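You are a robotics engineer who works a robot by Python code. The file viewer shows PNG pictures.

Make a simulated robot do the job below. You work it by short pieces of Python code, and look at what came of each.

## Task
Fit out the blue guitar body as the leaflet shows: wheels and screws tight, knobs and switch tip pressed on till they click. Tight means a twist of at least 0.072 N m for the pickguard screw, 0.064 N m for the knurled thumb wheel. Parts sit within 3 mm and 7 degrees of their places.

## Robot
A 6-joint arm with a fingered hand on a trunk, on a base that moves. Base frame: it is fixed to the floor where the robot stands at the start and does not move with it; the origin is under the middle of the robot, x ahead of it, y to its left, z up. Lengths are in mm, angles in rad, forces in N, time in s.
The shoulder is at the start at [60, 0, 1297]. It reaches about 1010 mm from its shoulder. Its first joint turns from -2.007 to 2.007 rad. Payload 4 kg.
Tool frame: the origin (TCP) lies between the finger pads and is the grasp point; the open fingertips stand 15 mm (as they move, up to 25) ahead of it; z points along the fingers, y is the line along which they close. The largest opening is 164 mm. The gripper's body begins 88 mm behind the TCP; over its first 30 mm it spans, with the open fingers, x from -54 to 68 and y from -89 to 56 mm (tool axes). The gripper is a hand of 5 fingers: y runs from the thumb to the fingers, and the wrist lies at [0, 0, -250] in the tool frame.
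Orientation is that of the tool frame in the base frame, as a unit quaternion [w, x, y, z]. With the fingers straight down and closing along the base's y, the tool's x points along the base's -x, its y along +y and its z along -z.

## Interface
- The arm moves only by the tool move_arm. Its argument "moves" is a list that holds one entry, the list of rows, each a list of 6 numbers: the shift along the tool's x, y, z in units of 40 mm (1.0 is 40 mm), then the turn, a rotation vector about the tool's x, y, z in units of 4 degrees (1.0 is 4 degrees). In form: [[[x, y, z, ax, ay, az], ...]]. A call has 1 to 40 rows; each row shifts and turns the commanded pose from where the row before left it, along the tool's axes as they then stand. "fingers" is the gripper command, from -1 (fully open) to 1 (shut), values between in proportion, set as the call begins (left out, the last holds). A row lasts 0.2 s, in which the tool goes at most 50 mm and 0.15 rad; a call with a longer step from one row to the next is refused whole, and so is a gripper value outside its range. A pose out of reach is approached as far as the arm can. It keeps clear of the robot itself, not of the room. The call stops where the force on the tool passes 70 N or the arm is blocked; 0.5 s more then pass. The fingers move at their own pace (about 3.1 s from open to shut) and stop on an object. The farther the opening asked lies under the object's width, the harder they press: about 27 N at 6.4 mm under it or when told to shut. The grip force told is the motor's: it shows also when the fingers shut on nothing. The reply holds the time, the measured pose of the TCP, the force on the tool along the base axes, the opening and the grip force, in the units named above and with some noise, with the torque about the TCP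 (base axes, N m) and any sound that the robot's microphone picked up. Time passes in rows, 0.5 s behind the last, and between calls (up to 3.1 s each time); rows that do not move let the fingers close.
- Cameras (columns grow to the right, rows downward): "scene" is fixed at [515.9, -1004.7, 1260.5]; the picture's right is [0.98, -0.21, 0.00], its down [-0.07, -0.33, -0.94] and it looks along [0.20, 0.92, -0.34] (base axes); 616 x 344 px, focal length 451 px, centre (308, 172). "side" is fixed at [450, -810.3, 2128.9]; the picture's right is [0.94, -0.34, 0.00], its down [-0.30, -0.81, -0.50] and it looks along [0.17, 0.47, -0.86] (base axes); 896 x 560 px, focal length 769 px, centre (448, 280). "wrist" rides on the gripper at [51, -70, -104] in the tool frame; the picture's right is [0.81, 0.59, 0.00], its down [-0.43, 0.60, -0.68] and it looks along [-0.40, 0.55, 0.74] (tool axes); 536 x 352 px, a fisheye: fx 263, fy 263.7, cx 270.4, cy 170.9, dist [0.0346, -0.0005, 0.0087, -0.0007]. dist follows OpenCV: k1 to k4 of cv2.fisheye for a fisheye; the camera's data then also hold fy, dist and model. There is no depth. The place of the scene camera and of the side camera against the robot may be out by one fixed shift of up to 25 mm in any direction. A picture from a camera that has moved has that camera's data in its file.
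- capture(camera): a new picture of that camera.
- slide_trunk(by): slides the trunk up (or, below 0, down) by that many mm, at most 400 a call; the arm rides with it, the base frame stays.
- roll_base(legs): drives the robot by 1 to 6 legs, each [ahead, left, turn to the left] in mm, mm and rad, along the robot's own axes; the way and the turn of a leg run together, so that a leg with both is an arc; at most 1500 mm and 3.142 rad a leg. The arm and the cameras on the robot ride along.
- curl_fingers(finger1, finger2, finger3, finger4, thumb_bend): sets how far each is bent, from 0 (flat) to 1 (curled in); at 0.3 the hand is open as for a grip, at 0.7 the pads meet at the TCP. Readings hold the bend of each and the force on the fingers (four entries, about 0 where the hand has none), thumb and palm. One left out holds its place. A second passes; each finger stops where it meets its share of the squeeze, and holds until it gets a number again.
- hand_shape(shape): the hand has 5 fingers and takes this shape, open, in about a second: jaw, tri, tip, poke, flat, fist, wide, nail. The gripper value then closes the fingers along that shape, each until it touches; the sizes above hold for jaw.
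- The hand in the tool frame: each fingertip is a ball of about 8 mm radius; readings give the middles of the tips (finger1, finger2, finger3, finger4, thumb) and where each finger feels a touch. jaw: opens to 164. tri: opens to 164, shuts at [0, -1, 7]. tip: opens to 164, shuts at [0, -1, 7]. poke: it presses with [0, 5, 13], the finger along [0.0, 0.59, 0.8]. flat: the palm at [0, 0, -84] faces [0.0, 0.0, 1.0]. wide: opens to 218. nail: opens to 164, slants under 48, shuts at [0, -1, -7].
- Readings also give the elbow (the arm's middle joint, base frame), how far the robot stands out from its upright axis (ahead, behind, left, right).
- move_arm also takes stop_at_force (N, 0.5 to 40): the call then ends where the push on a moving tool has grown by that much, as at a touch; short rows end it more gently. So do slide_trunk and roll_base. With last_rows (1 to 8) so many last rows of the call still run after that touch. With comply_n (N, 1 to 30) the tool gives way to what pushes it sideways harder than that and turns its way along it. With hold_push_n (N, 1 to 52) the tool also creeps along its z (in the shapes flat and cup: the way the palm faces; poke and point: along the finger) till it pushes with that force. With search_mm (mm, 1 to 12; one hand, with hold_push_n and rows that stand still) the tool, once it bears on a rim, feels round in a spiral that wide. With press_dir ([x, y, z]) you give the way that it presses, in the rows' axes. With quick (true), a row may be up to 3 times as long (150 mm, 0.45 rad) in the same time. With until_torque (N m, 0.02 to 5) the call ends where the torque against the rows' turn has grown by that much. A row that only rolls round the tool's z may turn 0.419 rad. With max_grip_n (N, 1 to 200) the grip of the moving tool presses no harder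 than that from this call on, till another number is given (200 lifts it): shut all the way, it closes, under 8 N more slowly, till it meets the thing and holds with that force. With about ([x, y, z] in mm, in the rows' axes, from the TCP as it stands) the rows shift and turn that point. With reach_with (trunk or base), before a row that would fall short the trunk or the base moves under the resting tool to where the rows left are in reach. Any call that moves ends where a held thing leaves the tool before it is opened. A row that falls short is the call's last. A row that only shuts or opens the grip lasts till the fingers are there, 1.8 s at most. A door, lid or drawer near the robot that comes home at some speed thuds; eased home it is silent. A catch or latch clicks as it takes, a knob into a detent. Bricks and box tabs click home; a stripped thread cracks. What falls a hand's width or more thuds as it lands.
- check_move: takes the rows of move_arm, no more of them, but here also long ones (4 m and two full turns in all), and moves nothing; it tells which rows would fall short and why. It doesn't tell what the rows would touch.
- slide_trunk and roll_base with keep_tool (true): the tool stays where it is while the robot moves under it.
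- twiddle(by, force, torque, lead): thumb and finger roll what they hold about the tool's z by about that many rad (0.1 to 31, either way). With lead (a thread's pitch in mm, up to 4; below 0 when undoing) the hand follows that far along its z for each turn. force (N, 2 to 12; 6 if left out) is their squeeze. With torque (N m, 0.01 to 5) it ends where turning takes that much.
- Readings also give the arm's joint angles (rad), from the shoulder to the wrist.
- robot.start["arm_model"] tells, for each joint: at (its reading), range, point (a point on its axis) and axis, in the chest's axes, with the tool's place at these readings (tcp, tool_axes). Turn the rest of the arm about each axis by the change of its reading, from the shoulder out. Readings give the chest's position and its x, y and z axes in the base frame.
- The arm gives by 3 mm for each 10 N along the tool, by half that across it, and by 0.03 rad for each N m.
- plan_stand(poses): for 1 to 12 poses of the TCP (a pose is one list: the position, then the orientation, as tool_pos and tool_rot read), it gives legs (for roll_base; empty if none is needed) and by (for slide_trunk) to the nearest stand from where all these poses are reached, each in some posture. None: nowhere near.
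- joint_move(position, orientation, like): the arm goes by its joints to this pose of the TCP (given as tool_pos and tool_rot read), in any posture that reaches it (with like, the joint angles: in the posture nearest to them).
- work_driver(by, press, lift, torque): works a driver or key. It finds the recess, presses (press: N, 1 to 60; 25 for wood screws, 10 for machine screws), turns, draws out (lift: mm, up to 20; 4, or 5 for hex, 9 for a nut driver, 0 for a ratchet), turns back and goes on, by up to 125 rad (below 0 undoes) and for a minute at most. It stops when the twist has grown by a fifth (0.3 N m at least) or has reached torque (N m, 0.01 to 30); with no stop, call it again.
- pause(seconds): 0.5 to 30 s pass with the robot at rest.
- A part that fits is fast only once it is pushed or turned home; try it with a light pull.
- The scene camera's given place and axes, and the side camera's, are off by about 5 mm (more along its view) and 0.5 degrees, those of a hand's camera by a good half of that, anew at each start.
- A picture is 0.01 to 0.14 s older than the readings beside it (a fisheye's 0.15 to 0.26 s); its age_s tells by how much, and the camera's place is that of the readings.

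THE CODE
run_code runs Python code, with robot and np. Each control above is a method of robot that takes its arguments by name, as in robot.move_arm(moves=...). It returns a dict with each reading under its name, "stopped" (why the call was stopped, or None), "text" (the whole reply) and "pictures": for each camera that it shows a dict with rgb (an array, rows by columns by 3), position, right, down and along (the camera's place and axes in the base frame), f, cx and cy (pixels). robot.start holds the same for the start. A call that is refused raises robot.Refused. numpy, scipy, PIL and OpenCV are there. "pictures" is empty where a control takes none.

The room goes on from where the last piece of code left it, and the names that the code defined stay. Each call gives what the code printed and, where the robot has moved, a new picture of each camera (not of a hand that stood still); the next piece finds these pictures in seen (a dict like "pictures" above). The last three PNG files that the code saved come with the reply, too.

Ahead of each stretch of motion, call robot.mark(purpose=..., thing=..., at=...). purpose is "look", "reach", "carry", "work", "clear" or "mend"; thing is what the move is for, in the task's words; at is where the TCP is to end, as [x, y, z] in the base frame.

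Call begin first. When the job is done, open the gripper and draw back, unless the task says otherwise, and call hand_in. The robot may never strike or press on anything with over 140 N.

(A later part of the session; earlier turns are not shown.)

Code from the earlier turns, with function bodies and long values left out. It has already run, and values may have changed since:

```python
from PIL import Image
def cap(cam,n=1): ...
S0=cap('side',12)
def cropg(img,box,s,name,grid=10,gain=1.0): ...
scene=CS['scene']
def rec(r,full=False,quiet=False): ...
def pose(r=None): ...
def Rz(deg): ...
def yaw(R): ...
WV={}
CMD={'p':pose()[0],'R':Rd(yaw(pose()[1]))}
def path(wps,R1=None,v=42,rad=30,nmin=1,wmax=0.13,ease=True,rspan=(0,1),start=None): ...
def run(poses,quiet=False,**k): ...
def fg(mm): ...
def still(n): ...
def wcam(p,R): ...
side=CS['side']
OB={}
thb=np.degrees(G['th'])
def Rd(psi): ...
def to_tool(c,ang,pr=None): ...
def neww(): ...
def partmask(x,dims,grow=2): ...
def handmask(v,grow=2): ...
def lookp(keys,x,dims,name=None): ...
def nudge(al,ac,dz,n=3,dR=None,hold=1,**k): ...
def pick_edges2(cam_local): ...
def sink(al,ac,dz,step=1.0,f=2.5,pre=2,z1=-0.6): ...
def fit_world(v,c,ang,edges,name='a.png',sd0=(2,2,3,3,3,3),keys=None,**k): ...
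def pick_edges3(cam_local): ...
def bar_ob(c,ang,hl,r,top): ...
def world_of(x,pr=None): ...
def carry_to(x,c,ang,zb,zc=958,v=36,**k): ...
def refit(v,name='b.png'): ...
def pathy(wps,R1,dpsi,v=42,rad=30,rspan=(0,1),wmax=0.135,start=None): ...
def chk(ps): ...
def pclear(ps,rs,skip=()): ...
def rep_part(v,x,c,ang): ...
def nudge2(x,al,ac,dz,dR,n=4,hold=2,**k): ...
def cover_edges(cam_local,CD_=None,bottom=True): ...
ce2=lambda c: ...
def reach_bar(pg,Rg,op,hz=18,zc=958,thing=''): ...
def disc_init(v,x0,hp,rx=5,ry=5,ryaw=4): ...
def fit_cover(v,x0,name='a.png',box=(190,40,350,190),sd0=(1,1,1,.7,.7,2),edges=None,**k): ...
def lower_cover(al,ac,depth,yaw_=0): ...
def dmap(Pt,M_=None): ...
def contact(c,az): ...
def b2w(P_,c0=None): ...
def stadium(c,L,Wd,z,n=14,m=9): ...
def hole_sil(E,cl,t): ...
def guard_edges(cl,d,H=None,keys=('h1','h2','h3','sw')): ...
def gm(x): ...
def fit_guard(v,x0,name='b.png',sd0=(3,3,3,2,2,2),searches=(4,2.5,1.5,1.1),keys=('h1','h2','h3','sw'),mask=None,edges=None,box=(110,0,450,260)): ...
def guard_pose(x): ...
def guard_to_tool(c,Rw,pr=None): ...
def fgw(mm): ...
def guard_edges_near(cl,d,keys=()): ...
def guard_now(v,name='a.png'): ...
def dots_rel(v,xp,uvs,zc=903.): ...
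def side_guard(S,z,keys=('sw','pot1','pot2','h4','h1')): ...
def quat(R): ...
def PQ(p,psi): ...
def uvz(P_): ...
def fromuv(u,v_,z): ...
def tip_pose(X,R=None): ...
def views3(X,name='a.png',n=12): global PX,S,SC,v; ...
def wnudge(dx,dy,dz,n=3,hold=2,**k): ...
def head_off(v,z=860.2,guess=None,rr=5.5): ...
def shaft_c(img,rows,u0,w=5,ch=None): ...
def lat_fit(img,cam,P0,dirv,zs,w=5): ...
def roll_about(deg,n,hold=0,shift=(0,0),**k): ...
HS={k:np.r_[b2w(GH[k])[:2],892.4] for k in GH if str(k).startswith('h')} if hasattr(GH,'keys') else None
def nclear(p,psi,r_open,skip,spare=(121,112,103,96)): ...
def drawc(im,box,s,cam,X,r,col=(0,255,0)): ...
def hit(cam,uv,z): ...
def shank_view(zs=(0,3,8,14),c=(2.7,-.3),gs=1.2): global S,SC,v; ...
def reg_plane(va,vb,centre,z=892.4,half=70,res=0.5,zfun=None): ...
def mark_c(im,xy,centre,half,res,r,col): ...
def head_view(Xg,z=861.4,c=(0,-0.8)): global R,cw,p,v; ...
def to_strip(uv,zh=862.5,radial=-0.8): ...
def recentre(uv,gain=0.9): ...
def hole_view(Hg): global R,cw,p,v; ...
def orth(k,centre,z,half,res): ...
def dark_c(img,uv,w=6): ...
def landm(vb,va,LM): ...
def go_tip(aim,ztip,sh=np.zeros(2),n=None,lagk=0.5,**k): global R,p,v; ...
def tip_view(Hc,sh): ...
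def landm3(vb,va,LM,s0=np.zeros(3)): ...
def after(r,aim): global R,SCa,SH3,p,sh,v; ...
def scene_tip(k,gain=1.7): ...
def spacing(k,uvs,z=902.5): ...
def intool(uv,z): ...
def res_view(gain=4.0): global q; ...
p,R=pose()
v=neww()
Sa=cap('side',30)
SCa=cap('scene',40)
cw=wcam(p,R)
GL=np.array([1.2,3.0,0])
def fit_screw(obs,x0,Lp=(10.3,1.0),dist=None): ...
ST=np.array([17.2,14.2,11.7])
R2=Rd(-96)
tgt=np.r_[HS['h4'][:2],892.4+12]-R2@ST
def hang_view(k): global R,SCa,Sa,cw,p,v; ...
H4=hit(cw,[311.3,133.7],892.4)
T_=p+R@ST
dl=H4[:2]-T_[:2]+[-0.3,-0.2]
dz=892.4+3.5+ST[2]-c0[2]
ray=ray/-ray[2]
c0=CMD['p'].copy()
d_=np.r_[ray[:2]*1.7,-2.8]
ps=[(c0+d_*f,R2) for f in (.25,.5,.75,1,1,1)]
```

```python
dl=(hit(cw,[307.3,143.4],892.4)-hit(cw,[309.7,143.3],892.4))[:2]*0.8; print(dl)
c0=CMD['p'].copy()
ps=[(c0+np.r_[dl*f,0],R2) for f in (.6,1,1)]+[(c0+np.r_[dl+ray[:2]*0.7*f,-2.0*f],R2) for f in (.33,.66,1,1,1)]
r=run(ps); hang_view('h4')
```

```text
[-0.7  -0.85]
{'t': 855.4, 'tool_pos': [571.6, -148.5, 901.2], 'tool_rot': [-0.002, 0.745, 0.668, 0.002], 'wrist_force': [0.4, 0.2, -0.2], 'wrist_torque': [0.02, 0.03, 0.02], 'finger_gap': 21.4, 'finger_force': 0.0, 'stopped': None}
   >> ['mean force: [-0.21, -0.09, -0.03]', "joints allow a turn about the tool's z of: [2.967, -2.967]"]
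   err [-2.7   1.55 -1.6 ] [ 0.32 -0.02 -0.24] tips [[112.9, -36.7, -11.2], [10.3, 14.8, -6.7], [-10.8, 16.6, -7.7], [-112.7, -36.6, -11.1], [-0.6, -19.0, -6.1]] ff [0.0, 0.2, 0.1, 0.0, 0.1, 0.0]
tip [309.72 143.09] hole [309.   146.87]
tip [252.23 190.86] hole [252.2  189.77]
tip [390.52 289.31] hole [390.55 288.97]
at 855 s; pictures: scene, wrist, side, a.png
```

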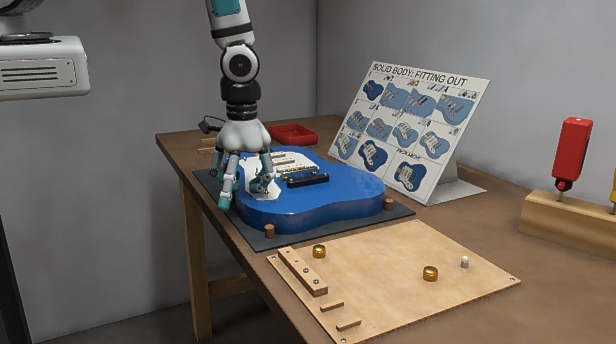

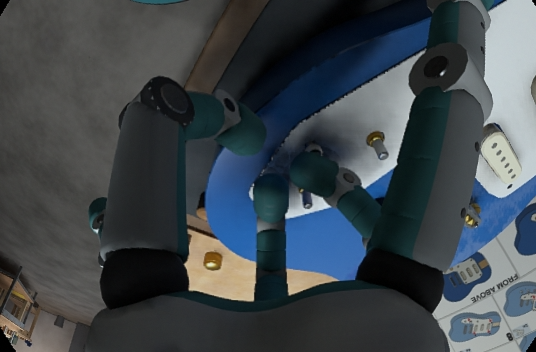

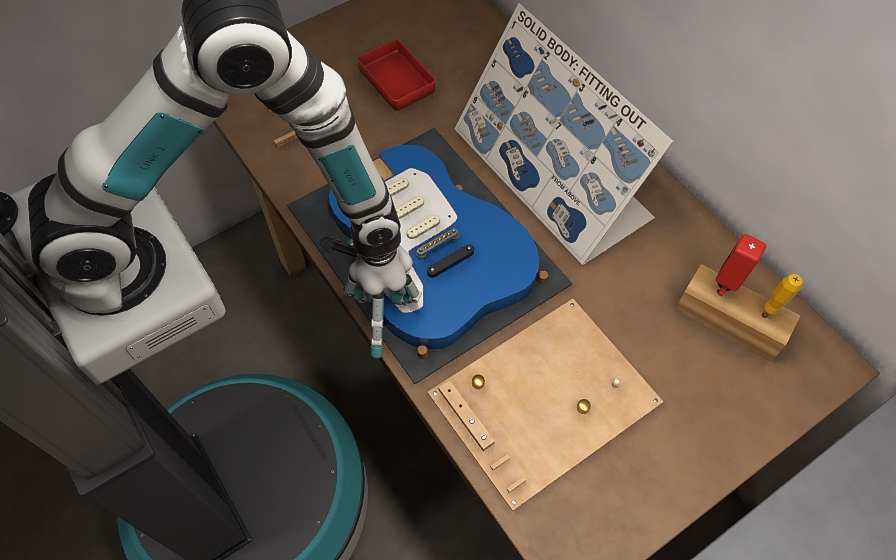

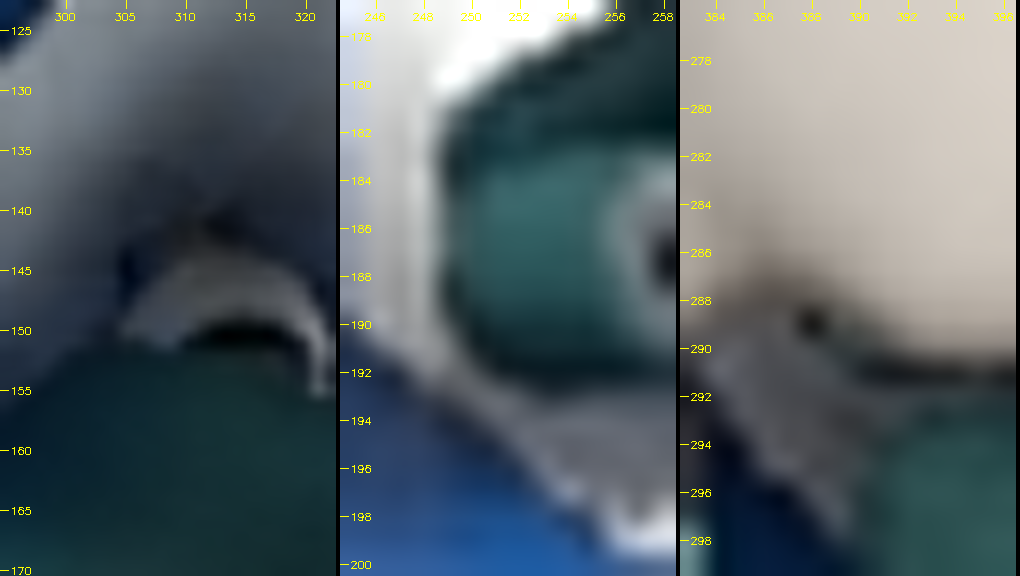

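```python
c0=CMD['p'].copy(); dl=(R2@np.array([-1.0,0.8,0]))[:2]
ps=[(c0+np.r_[dl*f,-4.6*f],R2) for f in np.linspace(1/7,1,7)]
r=run(ps,stop_at_force=1.6); print(r.get('touch')); hang_view('h4')
```

```text
{'t': 857.0, 'tool_pos': [573.1, -150.2, 898.8], 'tool_rot': [-0.002, 0.745, 0.668, 0.002], 'wrist_force': [0.1, 0.8, 0.7], 'wrist_torque': [-0.01, 0.0, -0.01], 'finger_gap': 22.0, 'finger_force': 0.0, 'stopped': "stopped in row 5: the force on the tool changed by as much as was asked; the commanded pose now lies on the row's line, as far along as the tool got"}
   >> ['touch: [-, [13.5, 14.2, -1.5], -, -, -]', "joints allow a turn about the tool's z of: [2.967, -2.967]", "stopped in row 5: the force on the tool changed by as much as was asked; the commanded pose now lies on the row's line, as far along as the tool got"]
   err [0. 0. 0.] [ 0.32 -0.02 -0.24] tips [[112.9, -36.7, -11.2], [11.5, 14.9, -7.3], [-10.8, 16.6, -7.7], [-112.7, -36.6, -11.1], [-0.6, -19.0, -6.1]] ff [0.0, 0.7, 0.0, 0.0, 0.1, 0.0]
[None, [13.5, 14.2, -1.5], None, None, None]
tip [309.72 143.09] hole [310.32 146.24]
tip [253.08 192.18] hole [252.2  189.77]
tip [391.67 290.47] hole [390.55 288.97]
at 857 s; pictures: scene, wrist, side, a.png
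```

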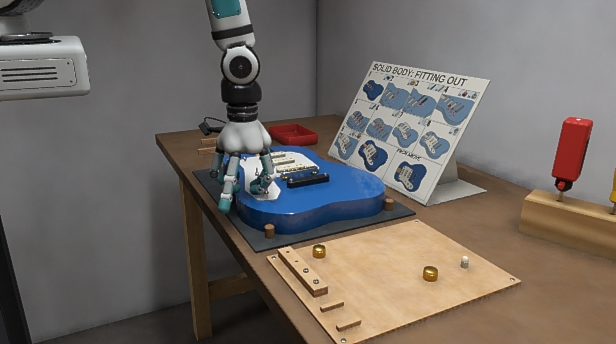

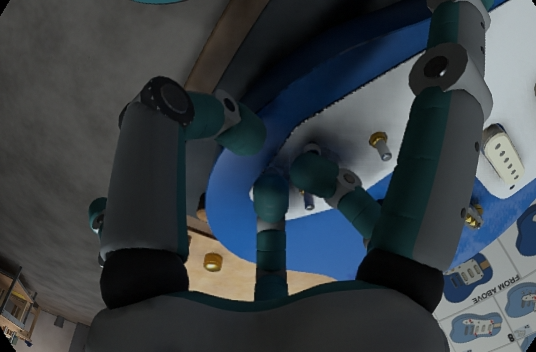

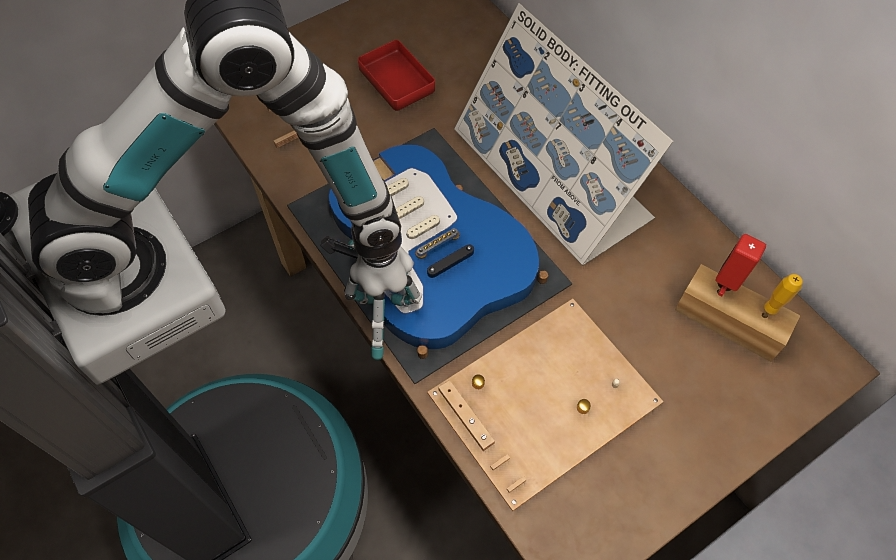

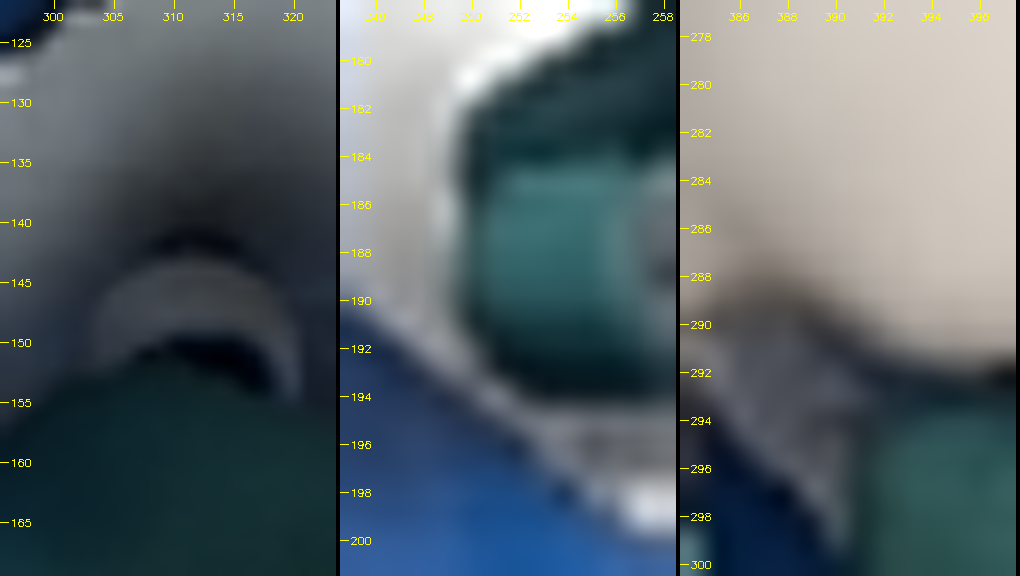

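```python
CMD['R']=R2; c0=CMD['p'].copy(); dl=R2@np.array([-7.0,1.0,0])
robot.mark(purpose='clear',thing='pickguard screw 2',at=list(map(float,c0+dl)))
ps=[(c0+dl*f,R2) for f in (.1,.22,.36,.52,.7,.87,1,1)]
r=run(ps,stop_at_force=5); print(r.get('touch')); hang_view('h4')
```

```text
{'t': 858.8, 'tool_pos': [572.1, -156.9, 899.9], 'tool_rot': [-0.002, 0.745, 0.668, 0.002], 'wrist_force': [-0.3, 1.0, 0.0], 'wrist_torque': [-0.02, -0.02, 0.01], 'finger_gap': 21.5, 'finger_force': 0.0, 'stopped': None}
   >> ["joints allow a turn about the tool's z of: [2.967, -2.967]"]
   err [-1.26  0.37  1.1 ] [ 0.32 -0.02 -0.24] tips [[112.9, -36.7, -11.2], [10.2, 14.9, -7.0], [-10.8, 16.6, -7.7], [-112.7, -36.6, -11.1], [-0.6, -19.0, -6.1]] ff [0.1, 0.1, 0.1, 0.1, 0.1, 0.1]
None
tip [309.72 143.09] hole [320.84 139.56]
tip [252.91 192.93] hole [252.2  189.77]
tip [392.25 293.35] hole [390.55 288.97]
at 859 s; pictures: scene, wrist, side, a.png
```

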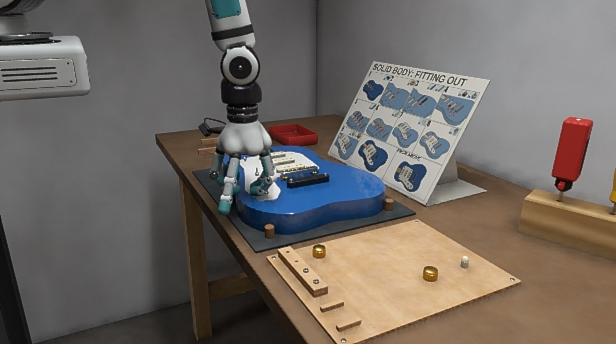

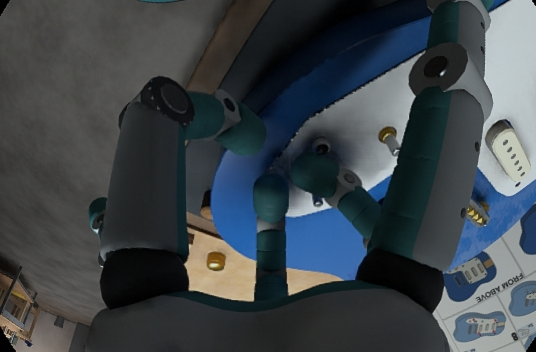

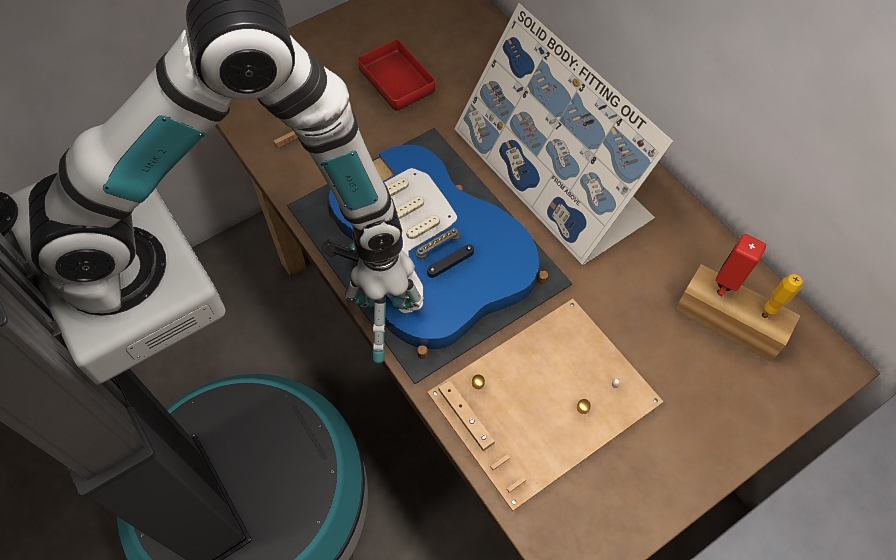

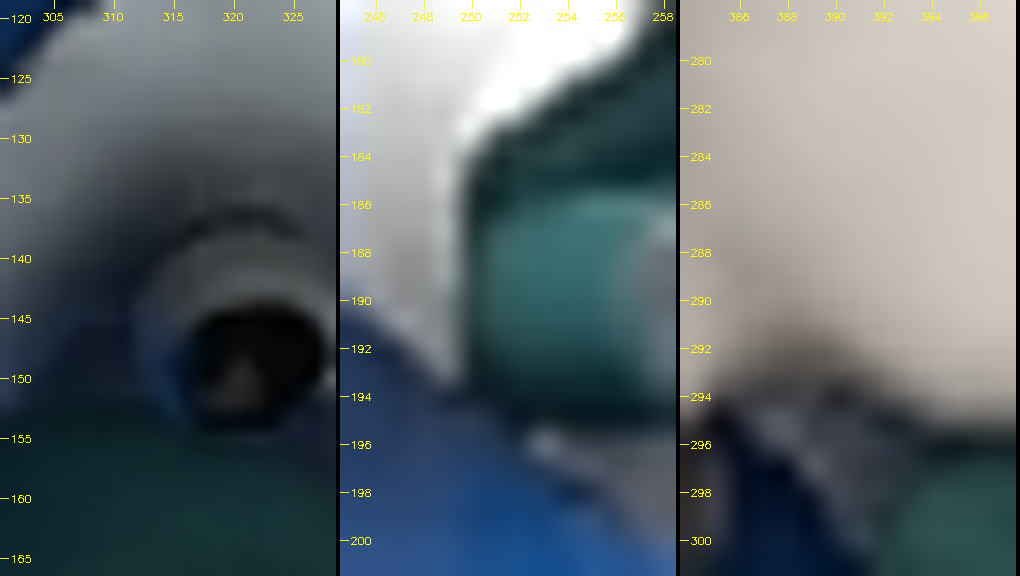

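```python
c0=CMD['p'].copy()
ps=[(c0+[0,-0.5,z],R2) for z in (3,9,18,28,35)]
r=run(ps)
Sa=cap('side',40)
def side_holes(S_,keys=('h2','h3')):
    o=[]
    for k in keys:
        us=side.proj(HS[k]); x0,y0=int(us[0])-6,int(us[1])-6
        o.append(np.vstack([cropg(im,(x0,y0,x0+13,y0+13),20,None,grid=2,gain=1.1) for im in (S0['f32'],S_['f32'])]))
        a=dark_c(S0['f32'],np.round(us),4); b=dark_c(S_['f32'],np.round(us-[0,1]),4); b=dark_c(S_['f32'],np.round(b),4)
        d=hit(side,b,891.5)-hit(side,a,890.1); print(k,a,b,'offset xy',d[:2],'uv',(Rz(thb).T@d)[:2])
    Image.fromarray(np.hstack(o)).save('a.png')
side_holes(Sa)
```

```text
{'t': 860.3, 'tool_pos': [573.9, -157.5, 934.2], 'tool_rot': [-0.002, 0.745, 0.668, 0.002], 'wrist_force': [0.3, 0.1, -0.2], 'wrist_torque': [0.0, 0.06, 0.0], 'finger_gap': 21.5, 'finger_force': 0.0, 'stopped': None}
   >> ["joints allow a turn about the tool's z of: [2.967, -2.967]"]
   err [0.54 0.27 0.4 ] [ 0.32 -0.02 -0.24] tips [[112.9, -36.7, -11.2], [10.2, 14.9, -7.0], [-10.8, 16.6, -7.7], [-112.7, -36.6, -11.1], [-0.6, -19.0, -6.1]] ff [0.1, 0.1, 0.0, 0.1, 0.0, 0.0]
h2 [415.9  174.72] [414.5 173.5] offset xy [-1.94  2.81] uv [-1.17  3.21]
h3 [449.1  217.45] [448.96 216.03] offset xy [0.55 2.31] uv [1.11 2.1 ]
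at 860 s; pictures: scene, wrist, side, a.png
```

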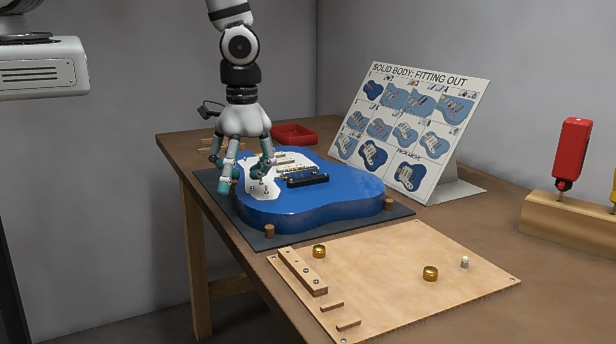

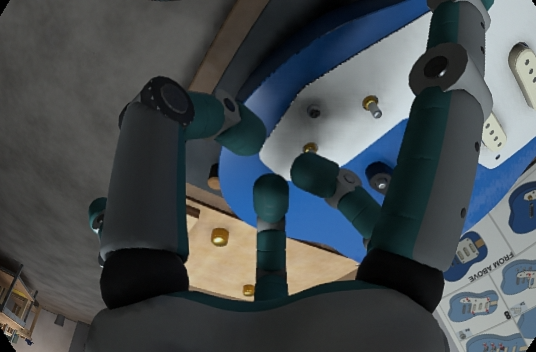

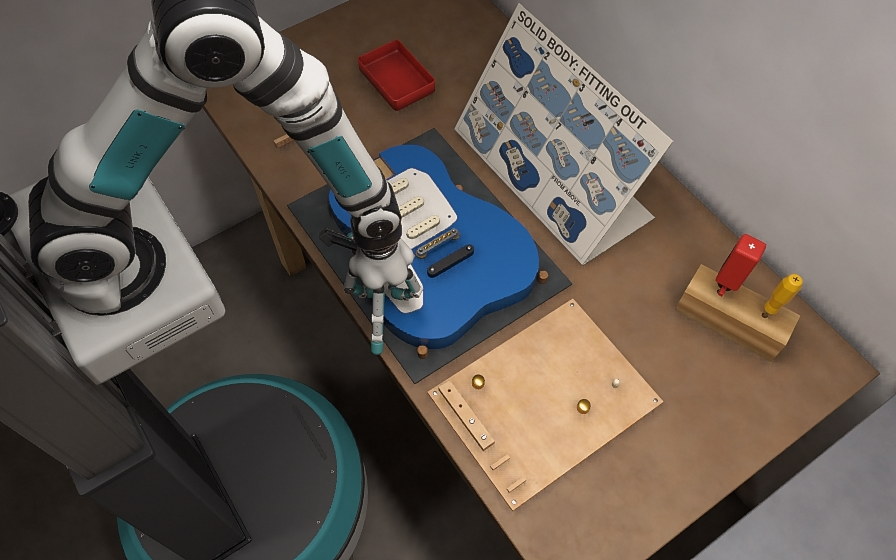

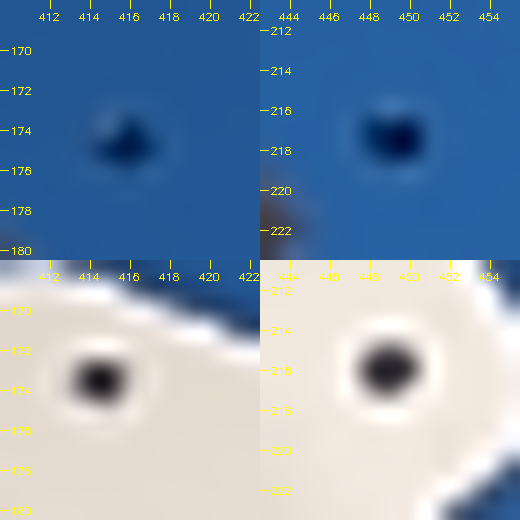

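```python
OB['sc4']=[(HS['h4'][:2].copy(),HS['h4'][:2].copy(),4.8,902.)]
best=[]
for u_ in (52,56,60):
  for v_ in range(-50,64,8):
    X=b2w(np.array([u_,v_],float))[:2]
    for psi in range(-130,56,5):
        a,b=nclear(np.r_[X,892.9],psi,10,('body',),spare=(119,))
        best.append((min(a[0],b[0]),u_,v_,psi,a,b))
best.sort(reverse=True)
for b in best[:14]: print(b)
```

```text
(10.9, 60, 62, -130, (10.9, 'pk1'), (13.4, 'pk1'))
(10.7, 60, 62, 15, (10.7, 'pk1'), (13.2, 'pk2'))
(10.4, 60, 62, 10, (11.7, 'pk1'), (10.4, 'pk1'))
(8.9, 60, 54, 5, (8.9, 'pk1'), (10.9, 'pk1'))
(8.7, 60, -2, 0, (9.4, 'pk2'), (8.7, 'pk2'))
(8.2, 60, 54, -15, (8.2, 'pk1'), (12.8, 'pk1'))
(8.1, 60, -2, 5, (8.1, 'pk2'), (11.7, 'pk2'))
(7.9, 60, 6, -5, (7.9, 'pk1'), (8.7, 'pk2'))
(7.9, 60, -2, -10, (7.9, 'pk3'), (8.7, 'pk2'))
(7.8, 60, 62, 5, (10.8, 'pk1'), (7.8, 'pk1'))
(7.8, 56, 62, 10, (7.8, 'pk1'), (12.4, 'pk1'))
(7.6, 60, 54, 10, (7.6, 'pk1'), (14.7, 'pk1'))
(7.6, 56, 62, -130, (7.6, 'pk1'), (15.1, 'pk1'))
(7.5, 60, -2, -5, (9.1, 'pk3'), (7.5, 'pk2'))
at 860 s; pictures: none, as the robot has not moved
```

```python
R2=Rd(0); X=b2w(np.array([59.,-2.]))[:2]; tgt=np.r_[X,895.5]
robot.mark(purpose='mend',thing='pickguard',at=list(map(float,tgt-[0,0,3])))
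ps=pathy([np.r_[X+[-25,-25],938],np.r_[X,918],tgt],R2,96,v=30,rad=15,rspan=(0,.75))
print(len(ps),min(min(nclear(q_[0],yaw(q_[1]),11,('body',),spare=(119,))) for q_ in ps))
r=run(ps,fingers=fg(6))
r=run(still(4),hold_push_n=3); print(r.get('touch'))
CMD['R']=R2; c0=CMD['p'].copy(); dl=Rz(thb)@np.array([0,-2.6,0])
r=run([(c0+dl*f,R2) for f in (.2,.4,.6,.8,1,1,1)],hold_push_n=3); print(r.get('touch'))
Sa=cap('side',40); side_holes(Sa); v=neww()
```

```text
17 (8.6, 'pk2')
{'t': 864.2, 'tool_pos': [734.6, 33.4, 896.4], 'tool_rot': [-0.001, 0.003, 1.0, 0.0], 'wrist_force': [-0.3, 1.7, 0.8], 'wrist_torque': [-0.01, 0.01, -0.01], 'finger_gap': 5.7, 'finger_force': 0.1, 'stopped': None}
   >> ["joints allow a turn about the tool's z of: [4.189, -1.745]"]
   err [ 2.89 -1.73  0.9 ] [-0.    0.11 -0.34] tips [[112.9, -36.7, -11.2], [7.1, 8.3, -6.8], [-7.4, 9.6, -7.5], [-112.7, -36.6, -11.1], [-0.1, -11.5, -7.6]] ff [0.0, 0.1, 0.1, 0.1, 0.1, 0.1]
{'t': 865.3, 'tool_pos': [734.5, 34.9, 892.9], 'tool_rot': [-0.001, 0.003, 1.0, 0.0], 'wrist_force': [0.0, -0.4, 2.0], 'wrist_torque': [-0.04, -0.03, 0.02], 'finger_gap': 5.7, 'finger_force': 0.1, 'stopped': None}
   >> ['mean force: [0.21, -0.15, 0.12]', 'touch: [-, [4.6, 7.5, -2.9], -, -, -]', "joints allow a turn about the tool's z of: [4.189, -1.745]"]
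   err [0. 0. 0.] [-0.    0.11 -0.34] tips [[112.9, -36.7, -11.2], [7.1, 8.3, -6.8], [-7.4, 9.6, -7.5], [-112.7, -36.6, -11.1], [-0.1, -11.5, -7.6]] ff [0.0, 1.1, 0.0, 0.1, 0.0, 0.0]
[None, [4.6, 7.5, -2.9], None, None, None]
{'t': 866.8, 'tool_pos': [735.5, 31.5, 891.9], 'tool_rot': [-0.001, 0.003, 1.0, 0.001], 'wrist_force': [-0.1, 1.1, 2.8], 'wrist_torque': [-0.02, 0.04, -0.04], 'finger_gap': 6.7, 'finger_force': 0.1, 'stopped': None}
   >> ['mean force: [0.55, 1.1, 2.52]', 'touch: [-, [3.5, 8.8, -3.1], [-3.4, 10.0, -2.6], -, -]', "joints allow a turn about the tool's z of: [4.189, -1.745]"]
   err [0. 0. 0.] [ 0.11  0.11 -0.34] tips [[112.9, -36.7, -11.2], [6.7, 8.7, -8.4], [-7.4, 9.5, -7.3], [-112.7, -36.6, -11.1], [-0.1, -11.5, -7.6]] ff [0.0, 2.9, 2.6, 0.0, 0.3, 0.1]
[None, [3.5, 8.8, -3.1], [-3.4, 10.0, -2.6], None, None]
h2 [415.9  174.72] [410.97 173.25] offset xy [-8.36  5.81] uv [-6.65  7.71]
h3 [449.1  217.45] [448.73 215.73] offset xy [0.37 3.1 ] uv [1.13 2.91]
at 867 s; pictures: scene, wrist, side, a.png
```

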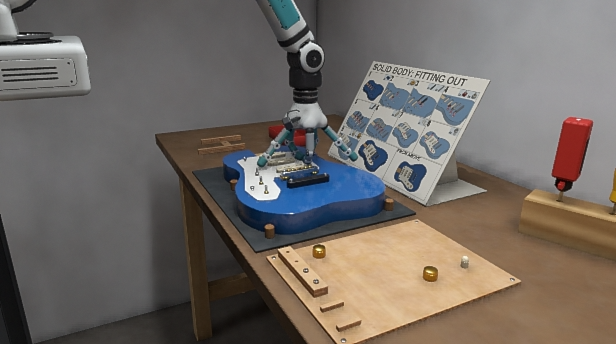

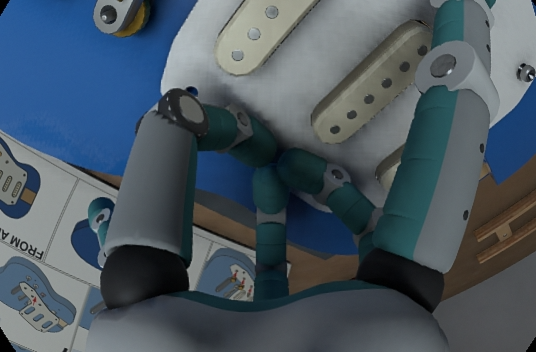

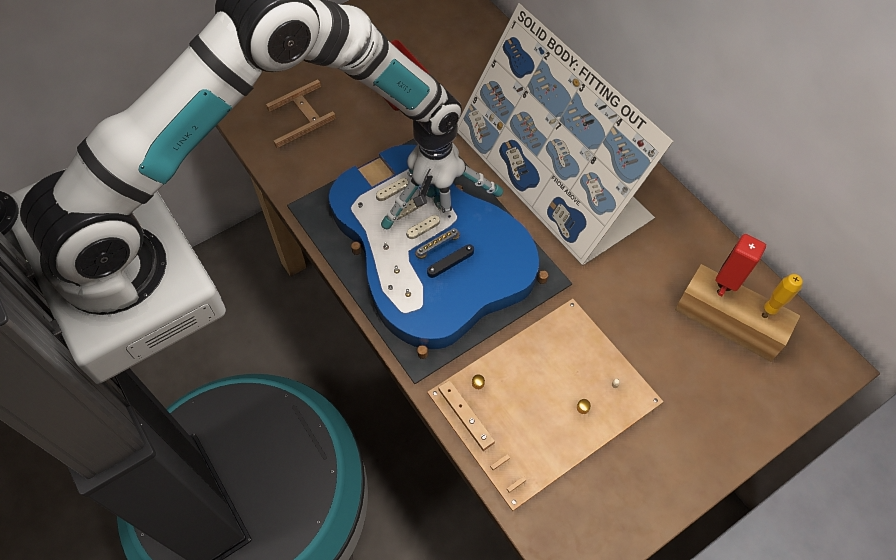

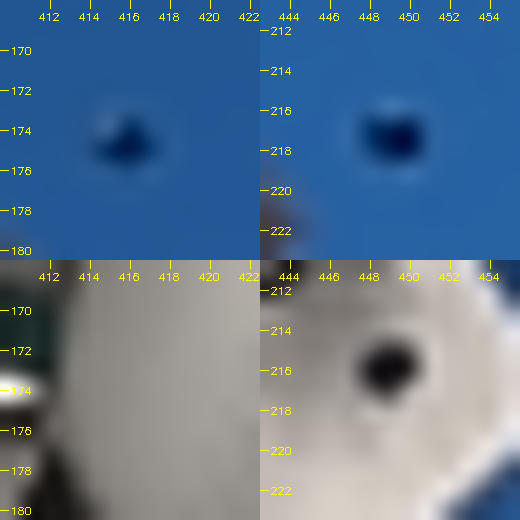

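```python
CMD['R']=R2; c0=CMD['p'].copy()
r=run([(c0+[0,0,z],R2) for z in (4,14,28,42,48)],quiet=True)
r=robot.hand_shape(shape='tip'); rec(r,quiet=True)
X=b2w(np.array([56.,-2.]))[:2]+(CMD['p'][:2]-pose()[0][:2]); tgt=np.r_[X,892.4+16.5+2.5]
print(tgt,pclear([(tgt-[0,0,3],R2)],[121,15,15,121,15],('body',)))
c0=CMD['p'].copy(); ps=[(c0+(tgt-c0)*f,R2) for f in [0.02,0.04,0.06,0.08,0.1,0.12,0.15,0.2,0.28,0.4,0.55,0.72,0.88,1]]
r=run(ps,fingers=fg(12))
r=run(still(4),hold_push_n=3); print(r.get('touch'))
```

```text
[730.71  35.48 911.4 ] [(8.3, 'pk2')]
{'t': 875.0, 'tool_pos': [729.7, 34.0, 909.5], 'tool_rot': [-0.001, 0.003, 1.0, 0.0], 'wrist_force': [0.2, -0.2, 0.0], 'wrist_torque': [-0.02, 0.01, 0.01], 'finger_gap': 11.1, 'finger_force': 0.1, 'stopped': None}
   >> ["joints allow a turn about the tool's z of: [4.189, -1.745]"]
   err [-1.01 -1.48 -1.9 ] [ 0.    0.11 -0.34] tips [[112.2, -37.4, -10.5], [7.5, 11.0, 5.4], [-7.4, 11.5, 5.4], [-112.7, -36.6, -11.1], [0.1, -13.8, 7.1]] ff [0.0, 0.0, 0.1, 0.0, 0.0, 0.0]
{'t': 876.1, 'tool_pos': [730.7, 34.4, 907.9], 'tool_rot': [-0.001, 0.003, 1.0, 0.0], 'wrist_force': [1.2, 0.5, 2.4], 'wrist_torque': [-0.03, -0.02, -0.03], 'finger_gap': 12.2, 'finger_force': 0.1, 'stopped': None}
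   >> ['mean force: [0.0, -0.17, 1.03]', 'touch: [-, -, [-7.4, 10.2, 14.9], -, [0.2, -14.2, 15.2]]', "joints allow a turn about the tool's z of: [4.189, -1.745]"]
   err [0. 0. 0.] [ 0.    0.11 -0.34] tips [[112.2, -37.4, -10.5], [7.5, 11.0, 5.4], [-7.4, 11.5, 5.4], [-112.7, -36.6, -11.1], [0.7, -12.9, 6.2]] ff [0.1, 0.1, 0.5, 0.1, 1.3, 0.1]
[None, None, [-7.4, 10.2, 14.9], None, [0.2, -14.2, 15.2]]
at 876 s; pictures: scene, wrist, side
```

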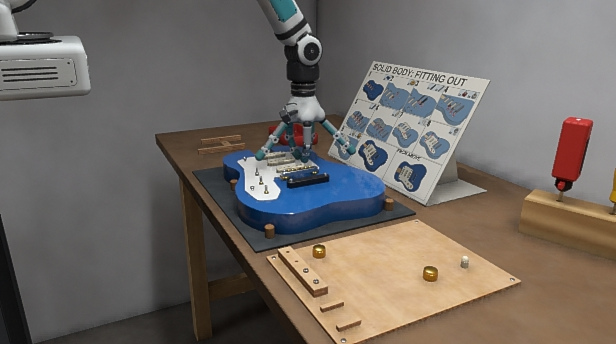

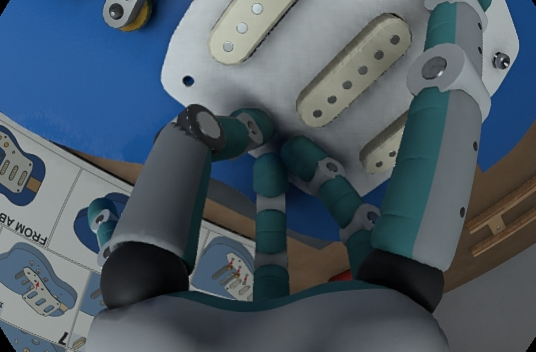

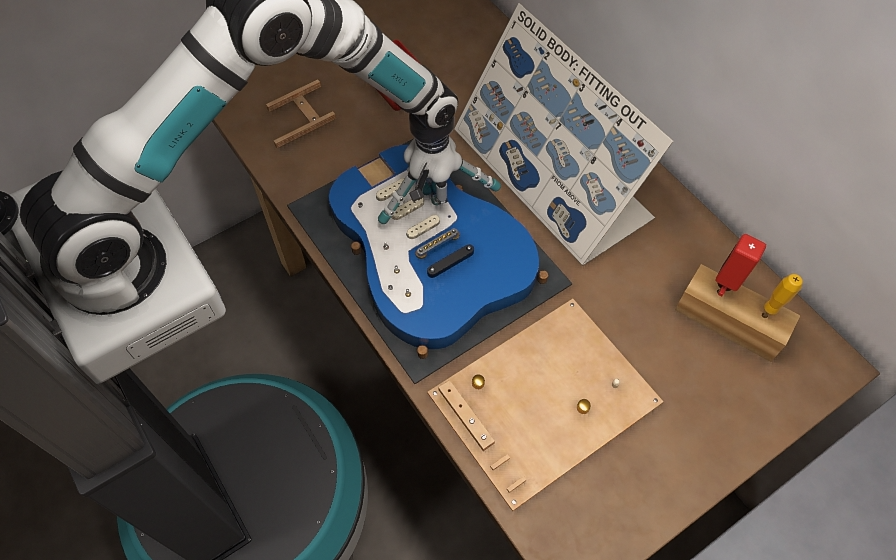

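```python
vA=neww()
CMD['R']=R2; c0=CMD['p'].copy(); dl=Rz(thb)@np.array([0,-3.0,0])
r=run([(c0+dl*f,R2) for f in (.2,.4,.6,.8,1,1,1)],hold_push_n=3); print(r.get('touch'))
Sa=cap('side',40); side_holes(Sa,('h3',)); v=neww()
Image.fromarray(np.hstack([cropg(WV[k]['f32'],(176,66,202,94),18,None,grid=2,gain=1.6) for k in (vA,v)])).save('b.png')
```

```text
{'t': 878.0, 'tool_pos': [731.4, 31.2, 907.4], 'tool_rot': [-0.001, 0.003, 1.0, 0.001], 'wrist_force': [-0.8, -0.8, 6.7], 'wrist_torque': [0.0, 0.03, -0.02], 'finger_gap': 11.3, 'finger_force': 0.1, 'stopped': None}
   >> ['mean force: [-0.22, -0.66, 5.1]', 'touch: [-, [5.0, 10.5, 14.0], [-5.9, 8.2, 13.5], -, [0.2, -12.6, 14.9]]', "joints allow a turn about the tool's z of: [4.189, -1.745]"]
   err [0. 0. 0.] [ 0.11  0.11 -0.34] tips [[113.0, -36.5, -11.1], [8.6, 9.9, 6.1], [-8.1, 9.8, 6.1], [-112.7, -36.6, -11.1], [0.7, -12.9, 6.2]] ff [0.0, 2.2, 2.3, 0.1, 3.0, 0.0]
[None, [5.0, 10.5, 14.0], [-5.9, 8.2, 13.5], None, [0.2, -12.6, 14.9]]
h3 [449.1  217.45] [448.92 215.96] offset xy [0.52 2.48] uv [1.12 2.27]
at 878 s; pictures: scene, wrist, side, a.png, b.png
```

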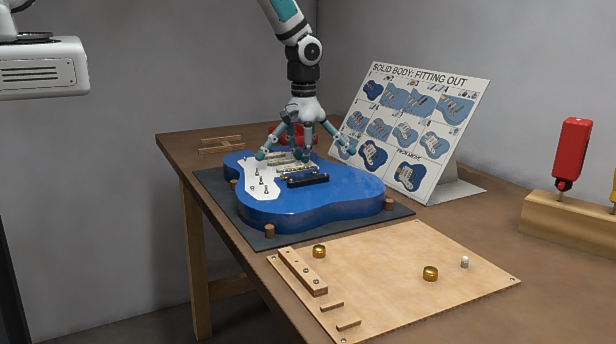

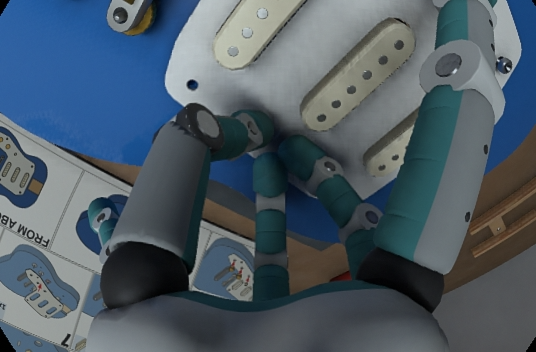

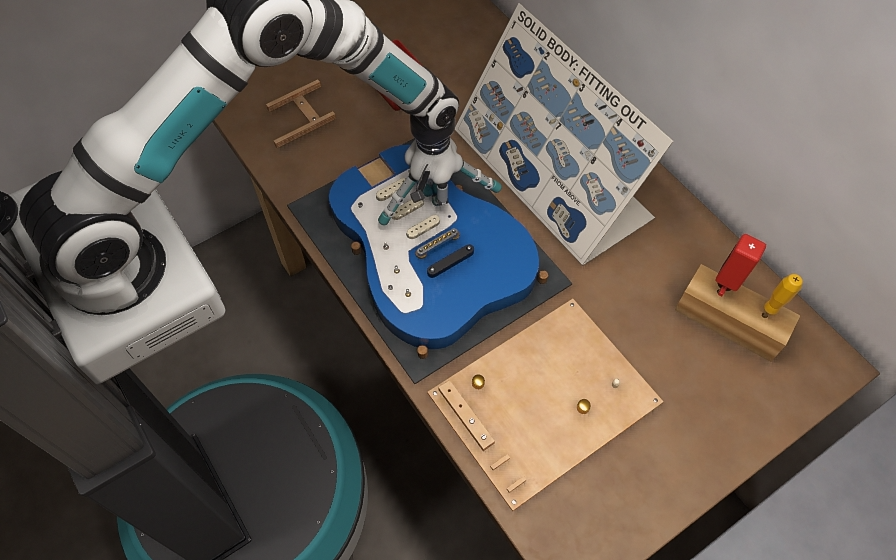

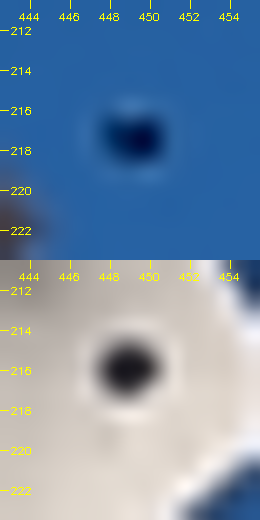

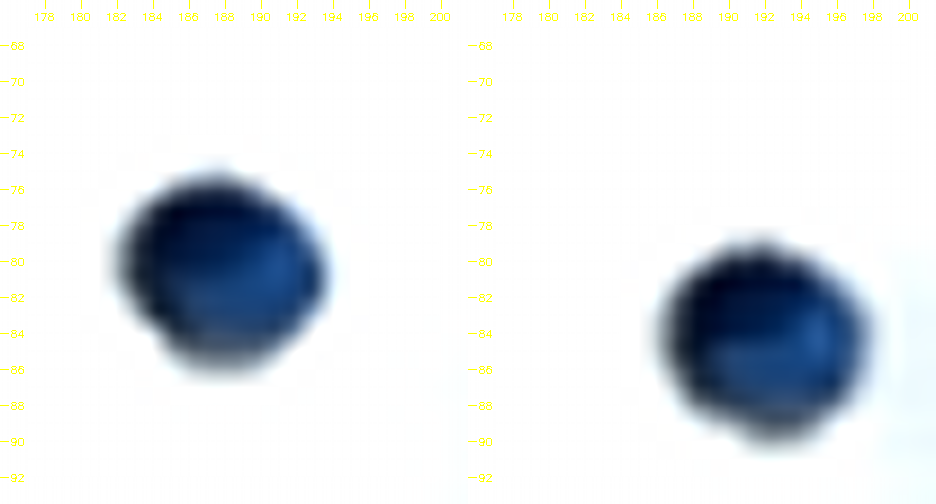

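```python
CMD['R']=R2; c0=CMD['p'].copy(); dl=Rz(thb)@np.array([0,-3.0,0])
r=run([(c0+dl*f,R2) for f in (.2,.4,.6,.8,1,1,1,1)],hold_push_n=4); print(r.get('touch'))
Sa=cap('side',40); side_holes(Sa,('h3',)); v=neww()
def h3pic(k):
    c=wcam(*WV[k]['pose']); uv=dark_c(WV[k]['f32'],np.round(c.proj(HS['h3'])),9); uv=dark_c(WV[k]['f32'],np.round(uv),9).astype(int)
    return cropg(WV[k]['f32'],(uv[0]-11,uv[1]-11,uv[0]+11,uv[1]+11),20,None,grid=2,gain=1.8)
Image.fromarray(np.hstack([h3pic(k) for k in (vA,v)])).save('b.png')
```

```text
{'t': 880.1, 'tool_pos': [730.8, 27.2, 908.2], 'tool_rot': [-0.001, 0.003, 1.0, 0.0], 'wrist_force': [0.2, -1.1, 2.9], 'wrist_torque': [-0.05, -0.01, 0.03], 'finger_gap': 11.3, 'finger_force': 0.0, 'stopped': None}
   >> ['mean force: [-0.08, 0.62, 3.85]', 'touch: [-, -, -, -, [0.1, -15.0, 15.6]]', "joints allow a turn about the tool's z of: [4.189, -1.745]"]
   err [0. 0. 0.] [ 0.    0.11 -0.34] tips [[113.0, -36.5, -11.1], [7.4, 10.7, 5.7], [-8.4, 11.1, 5.7], [-112.7, -36.6, -11.1], [-0.5, -14.3, 7.0]] ff [0.1, 0.1, 0.0, 0.1, 3.0, 0.0]
[None, None, None, None, [0.1, -15.0, 15.6]]
h3 [449.1  217.45] [448.91 215.94] offset xy [0.52 2.54] uv [1.14 2.33]
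at 880 s; pictures: scene, wrist, side, a.png, b.png
```

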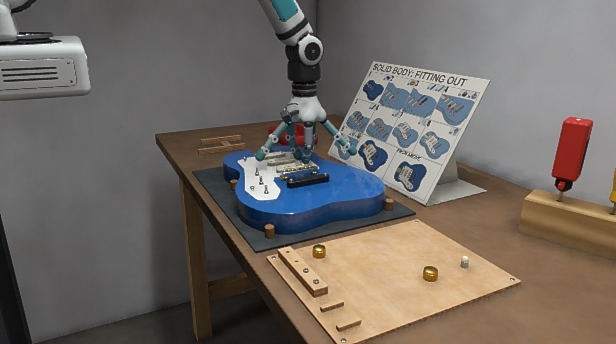

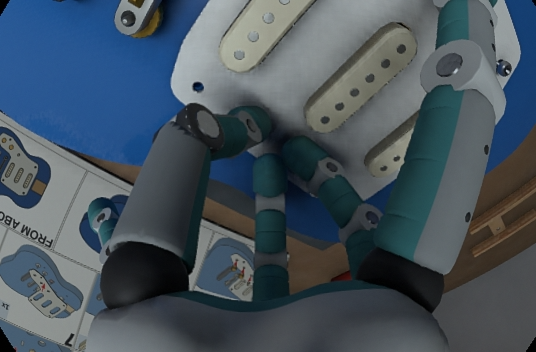

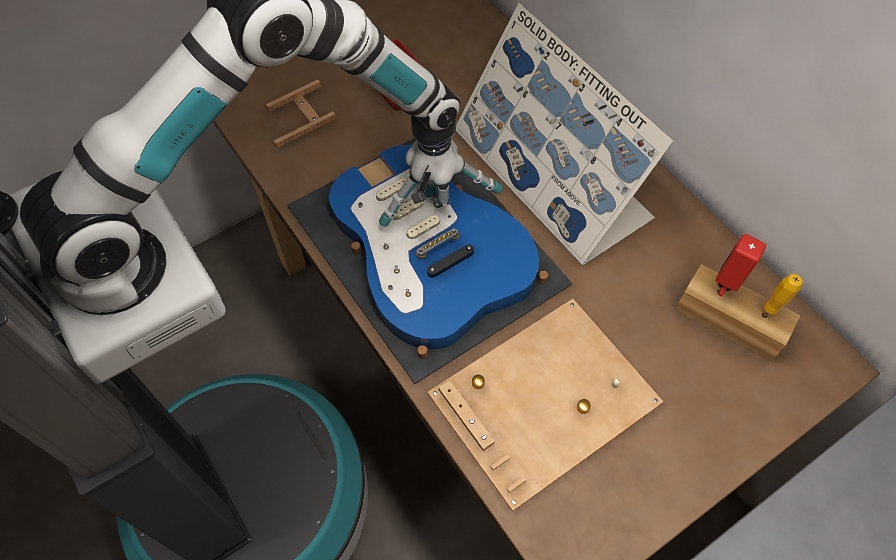

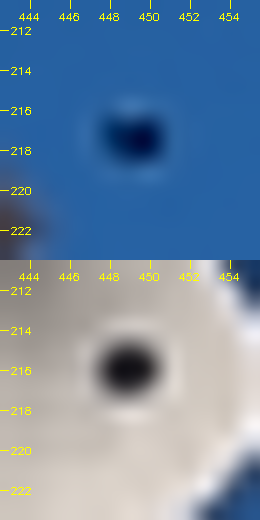

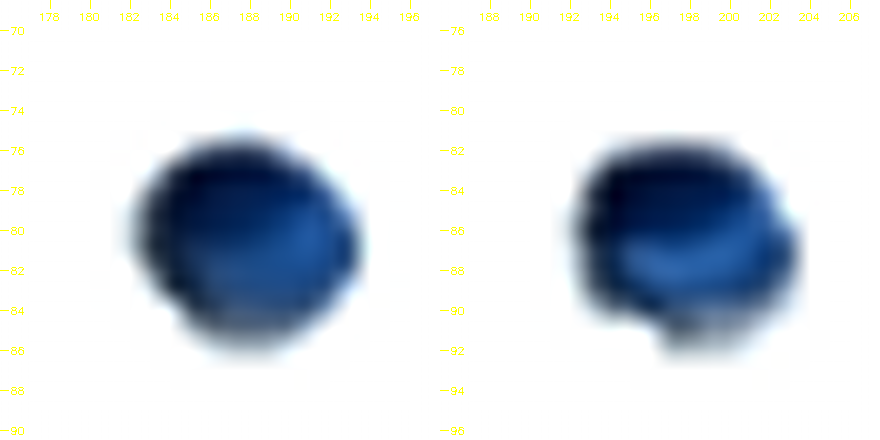

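```python
def w2b(X): 
    o=b2w(np.array([0.,0.]))[:2]; return (Rz(thb).T@np.r_[np.array(X)[:2]-o,0])[:2]
cr=wcam(*WV['w204']['pose']); 
for uv in ([311,120],[316,109],[325,93]): print('edge',w2b(hit(wcam(WV['w204']['pose'][0]+np.array([-1.23,-3.24,0])+GL,WV['w204']['pose'][1]),uv,892.4)))
CMD['R']=R2; R3=Rd(10); off=CMD['p'][:2]*0
X=b2w(np.array([52.,102.]))[:2]; tgt=np.r_[X,890.1+15.5+2.5]
print(pclear([(tgt-[0,0,2.5],R3),(tgt+Rz(thb)@[0,-9,-2.5],R3)],[121,14,14,121,14],('body',)))
c0=CMD['p'].copy()
ps=path([c0+[0,0,14],np.r_[X+[2,-6],921],tgt],R3,v=20,rad=8)
print(len(ps),min(pclear(ps,[121,14,14,121,14],('body',))))
r=run(ps)
r=run(still(4),hold_push_n=2.5); print(r.get('touch'))
v=neww(); cropg(WV[v]['f32'],(200,70,340,190),7,'a.png',grid=10,gain=1.5)
```

```text
edge [50.39 82.64]
edge [41.84 81.82]
edge [29.6 81.7]
[(13.5, 'pk1'), (8.4, 'pk1')]
9 (4.5, 'pk2')
{'t': 882.8, 'tool_pos': [700.0, 134.5, 908.1], 'tool_rot': [0.001, -0.084, 0.996, 0.002], 'wrist_force': [0.2, 0.5, 0.0], 'wrist_torque': [-0.04, 0.0, 0.0], 'finger_gap': 13.5, 'finger_force': 0.2, 'stopped': None}
   >> ["joints allow a turn about the tool's z of: [4.189, -1.745]"]
   err [0.97 0.39 0.  ] [ 0.24 -0.09 -0.36] tips [[113.0, -36.5, -11.1], [7.4, 10.7, 5.7], [-8.2, 10.3, 5.7], [-112.7, -36.6, -11.1], [-0.3, -14.3, 5.6]] ff [0.0, 0.0, 0.1, 0.1, 0.0, 0.1]
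{'t': 883.9, 'tool_pos': [699.2, 134.4, 904.5], 'tool_rot': [0.001, -0.084, 0.996, 0.002], 'wrist_force': [-0.6, 0.1, 0.9], 'wrist_torque': [-0.01, 0.01, 0.01], 'finger_gap': 13.6, 'finger_force': 0.0, 'stopped': None}
   >> ['mean force: [0.08, -0.08, -0.13]', 'touch: [-, -, -, -, [0.9, -15.1, 15.1]]', "joints allow a turn about the tool's z of: [4.189, -1.745]"]
   err [0. 0. 0.] [ 0.24 -0.09 -0.36] tips [[113.0, -36.5, -11.1], [7.4, 10.7, 5.7], [-8.2, 10.3, 5.7], [-112.7, -36.6, -11.1], [-0.3, -14.3, 5.6]] ff [0.0, 0.1, 0.0, 0.1, 0.3, 0.1]
[None, None, None, None, [0.9, -15.1, 15.1]]
at 884 s; pictures: scene, wrist, side, a.png
```

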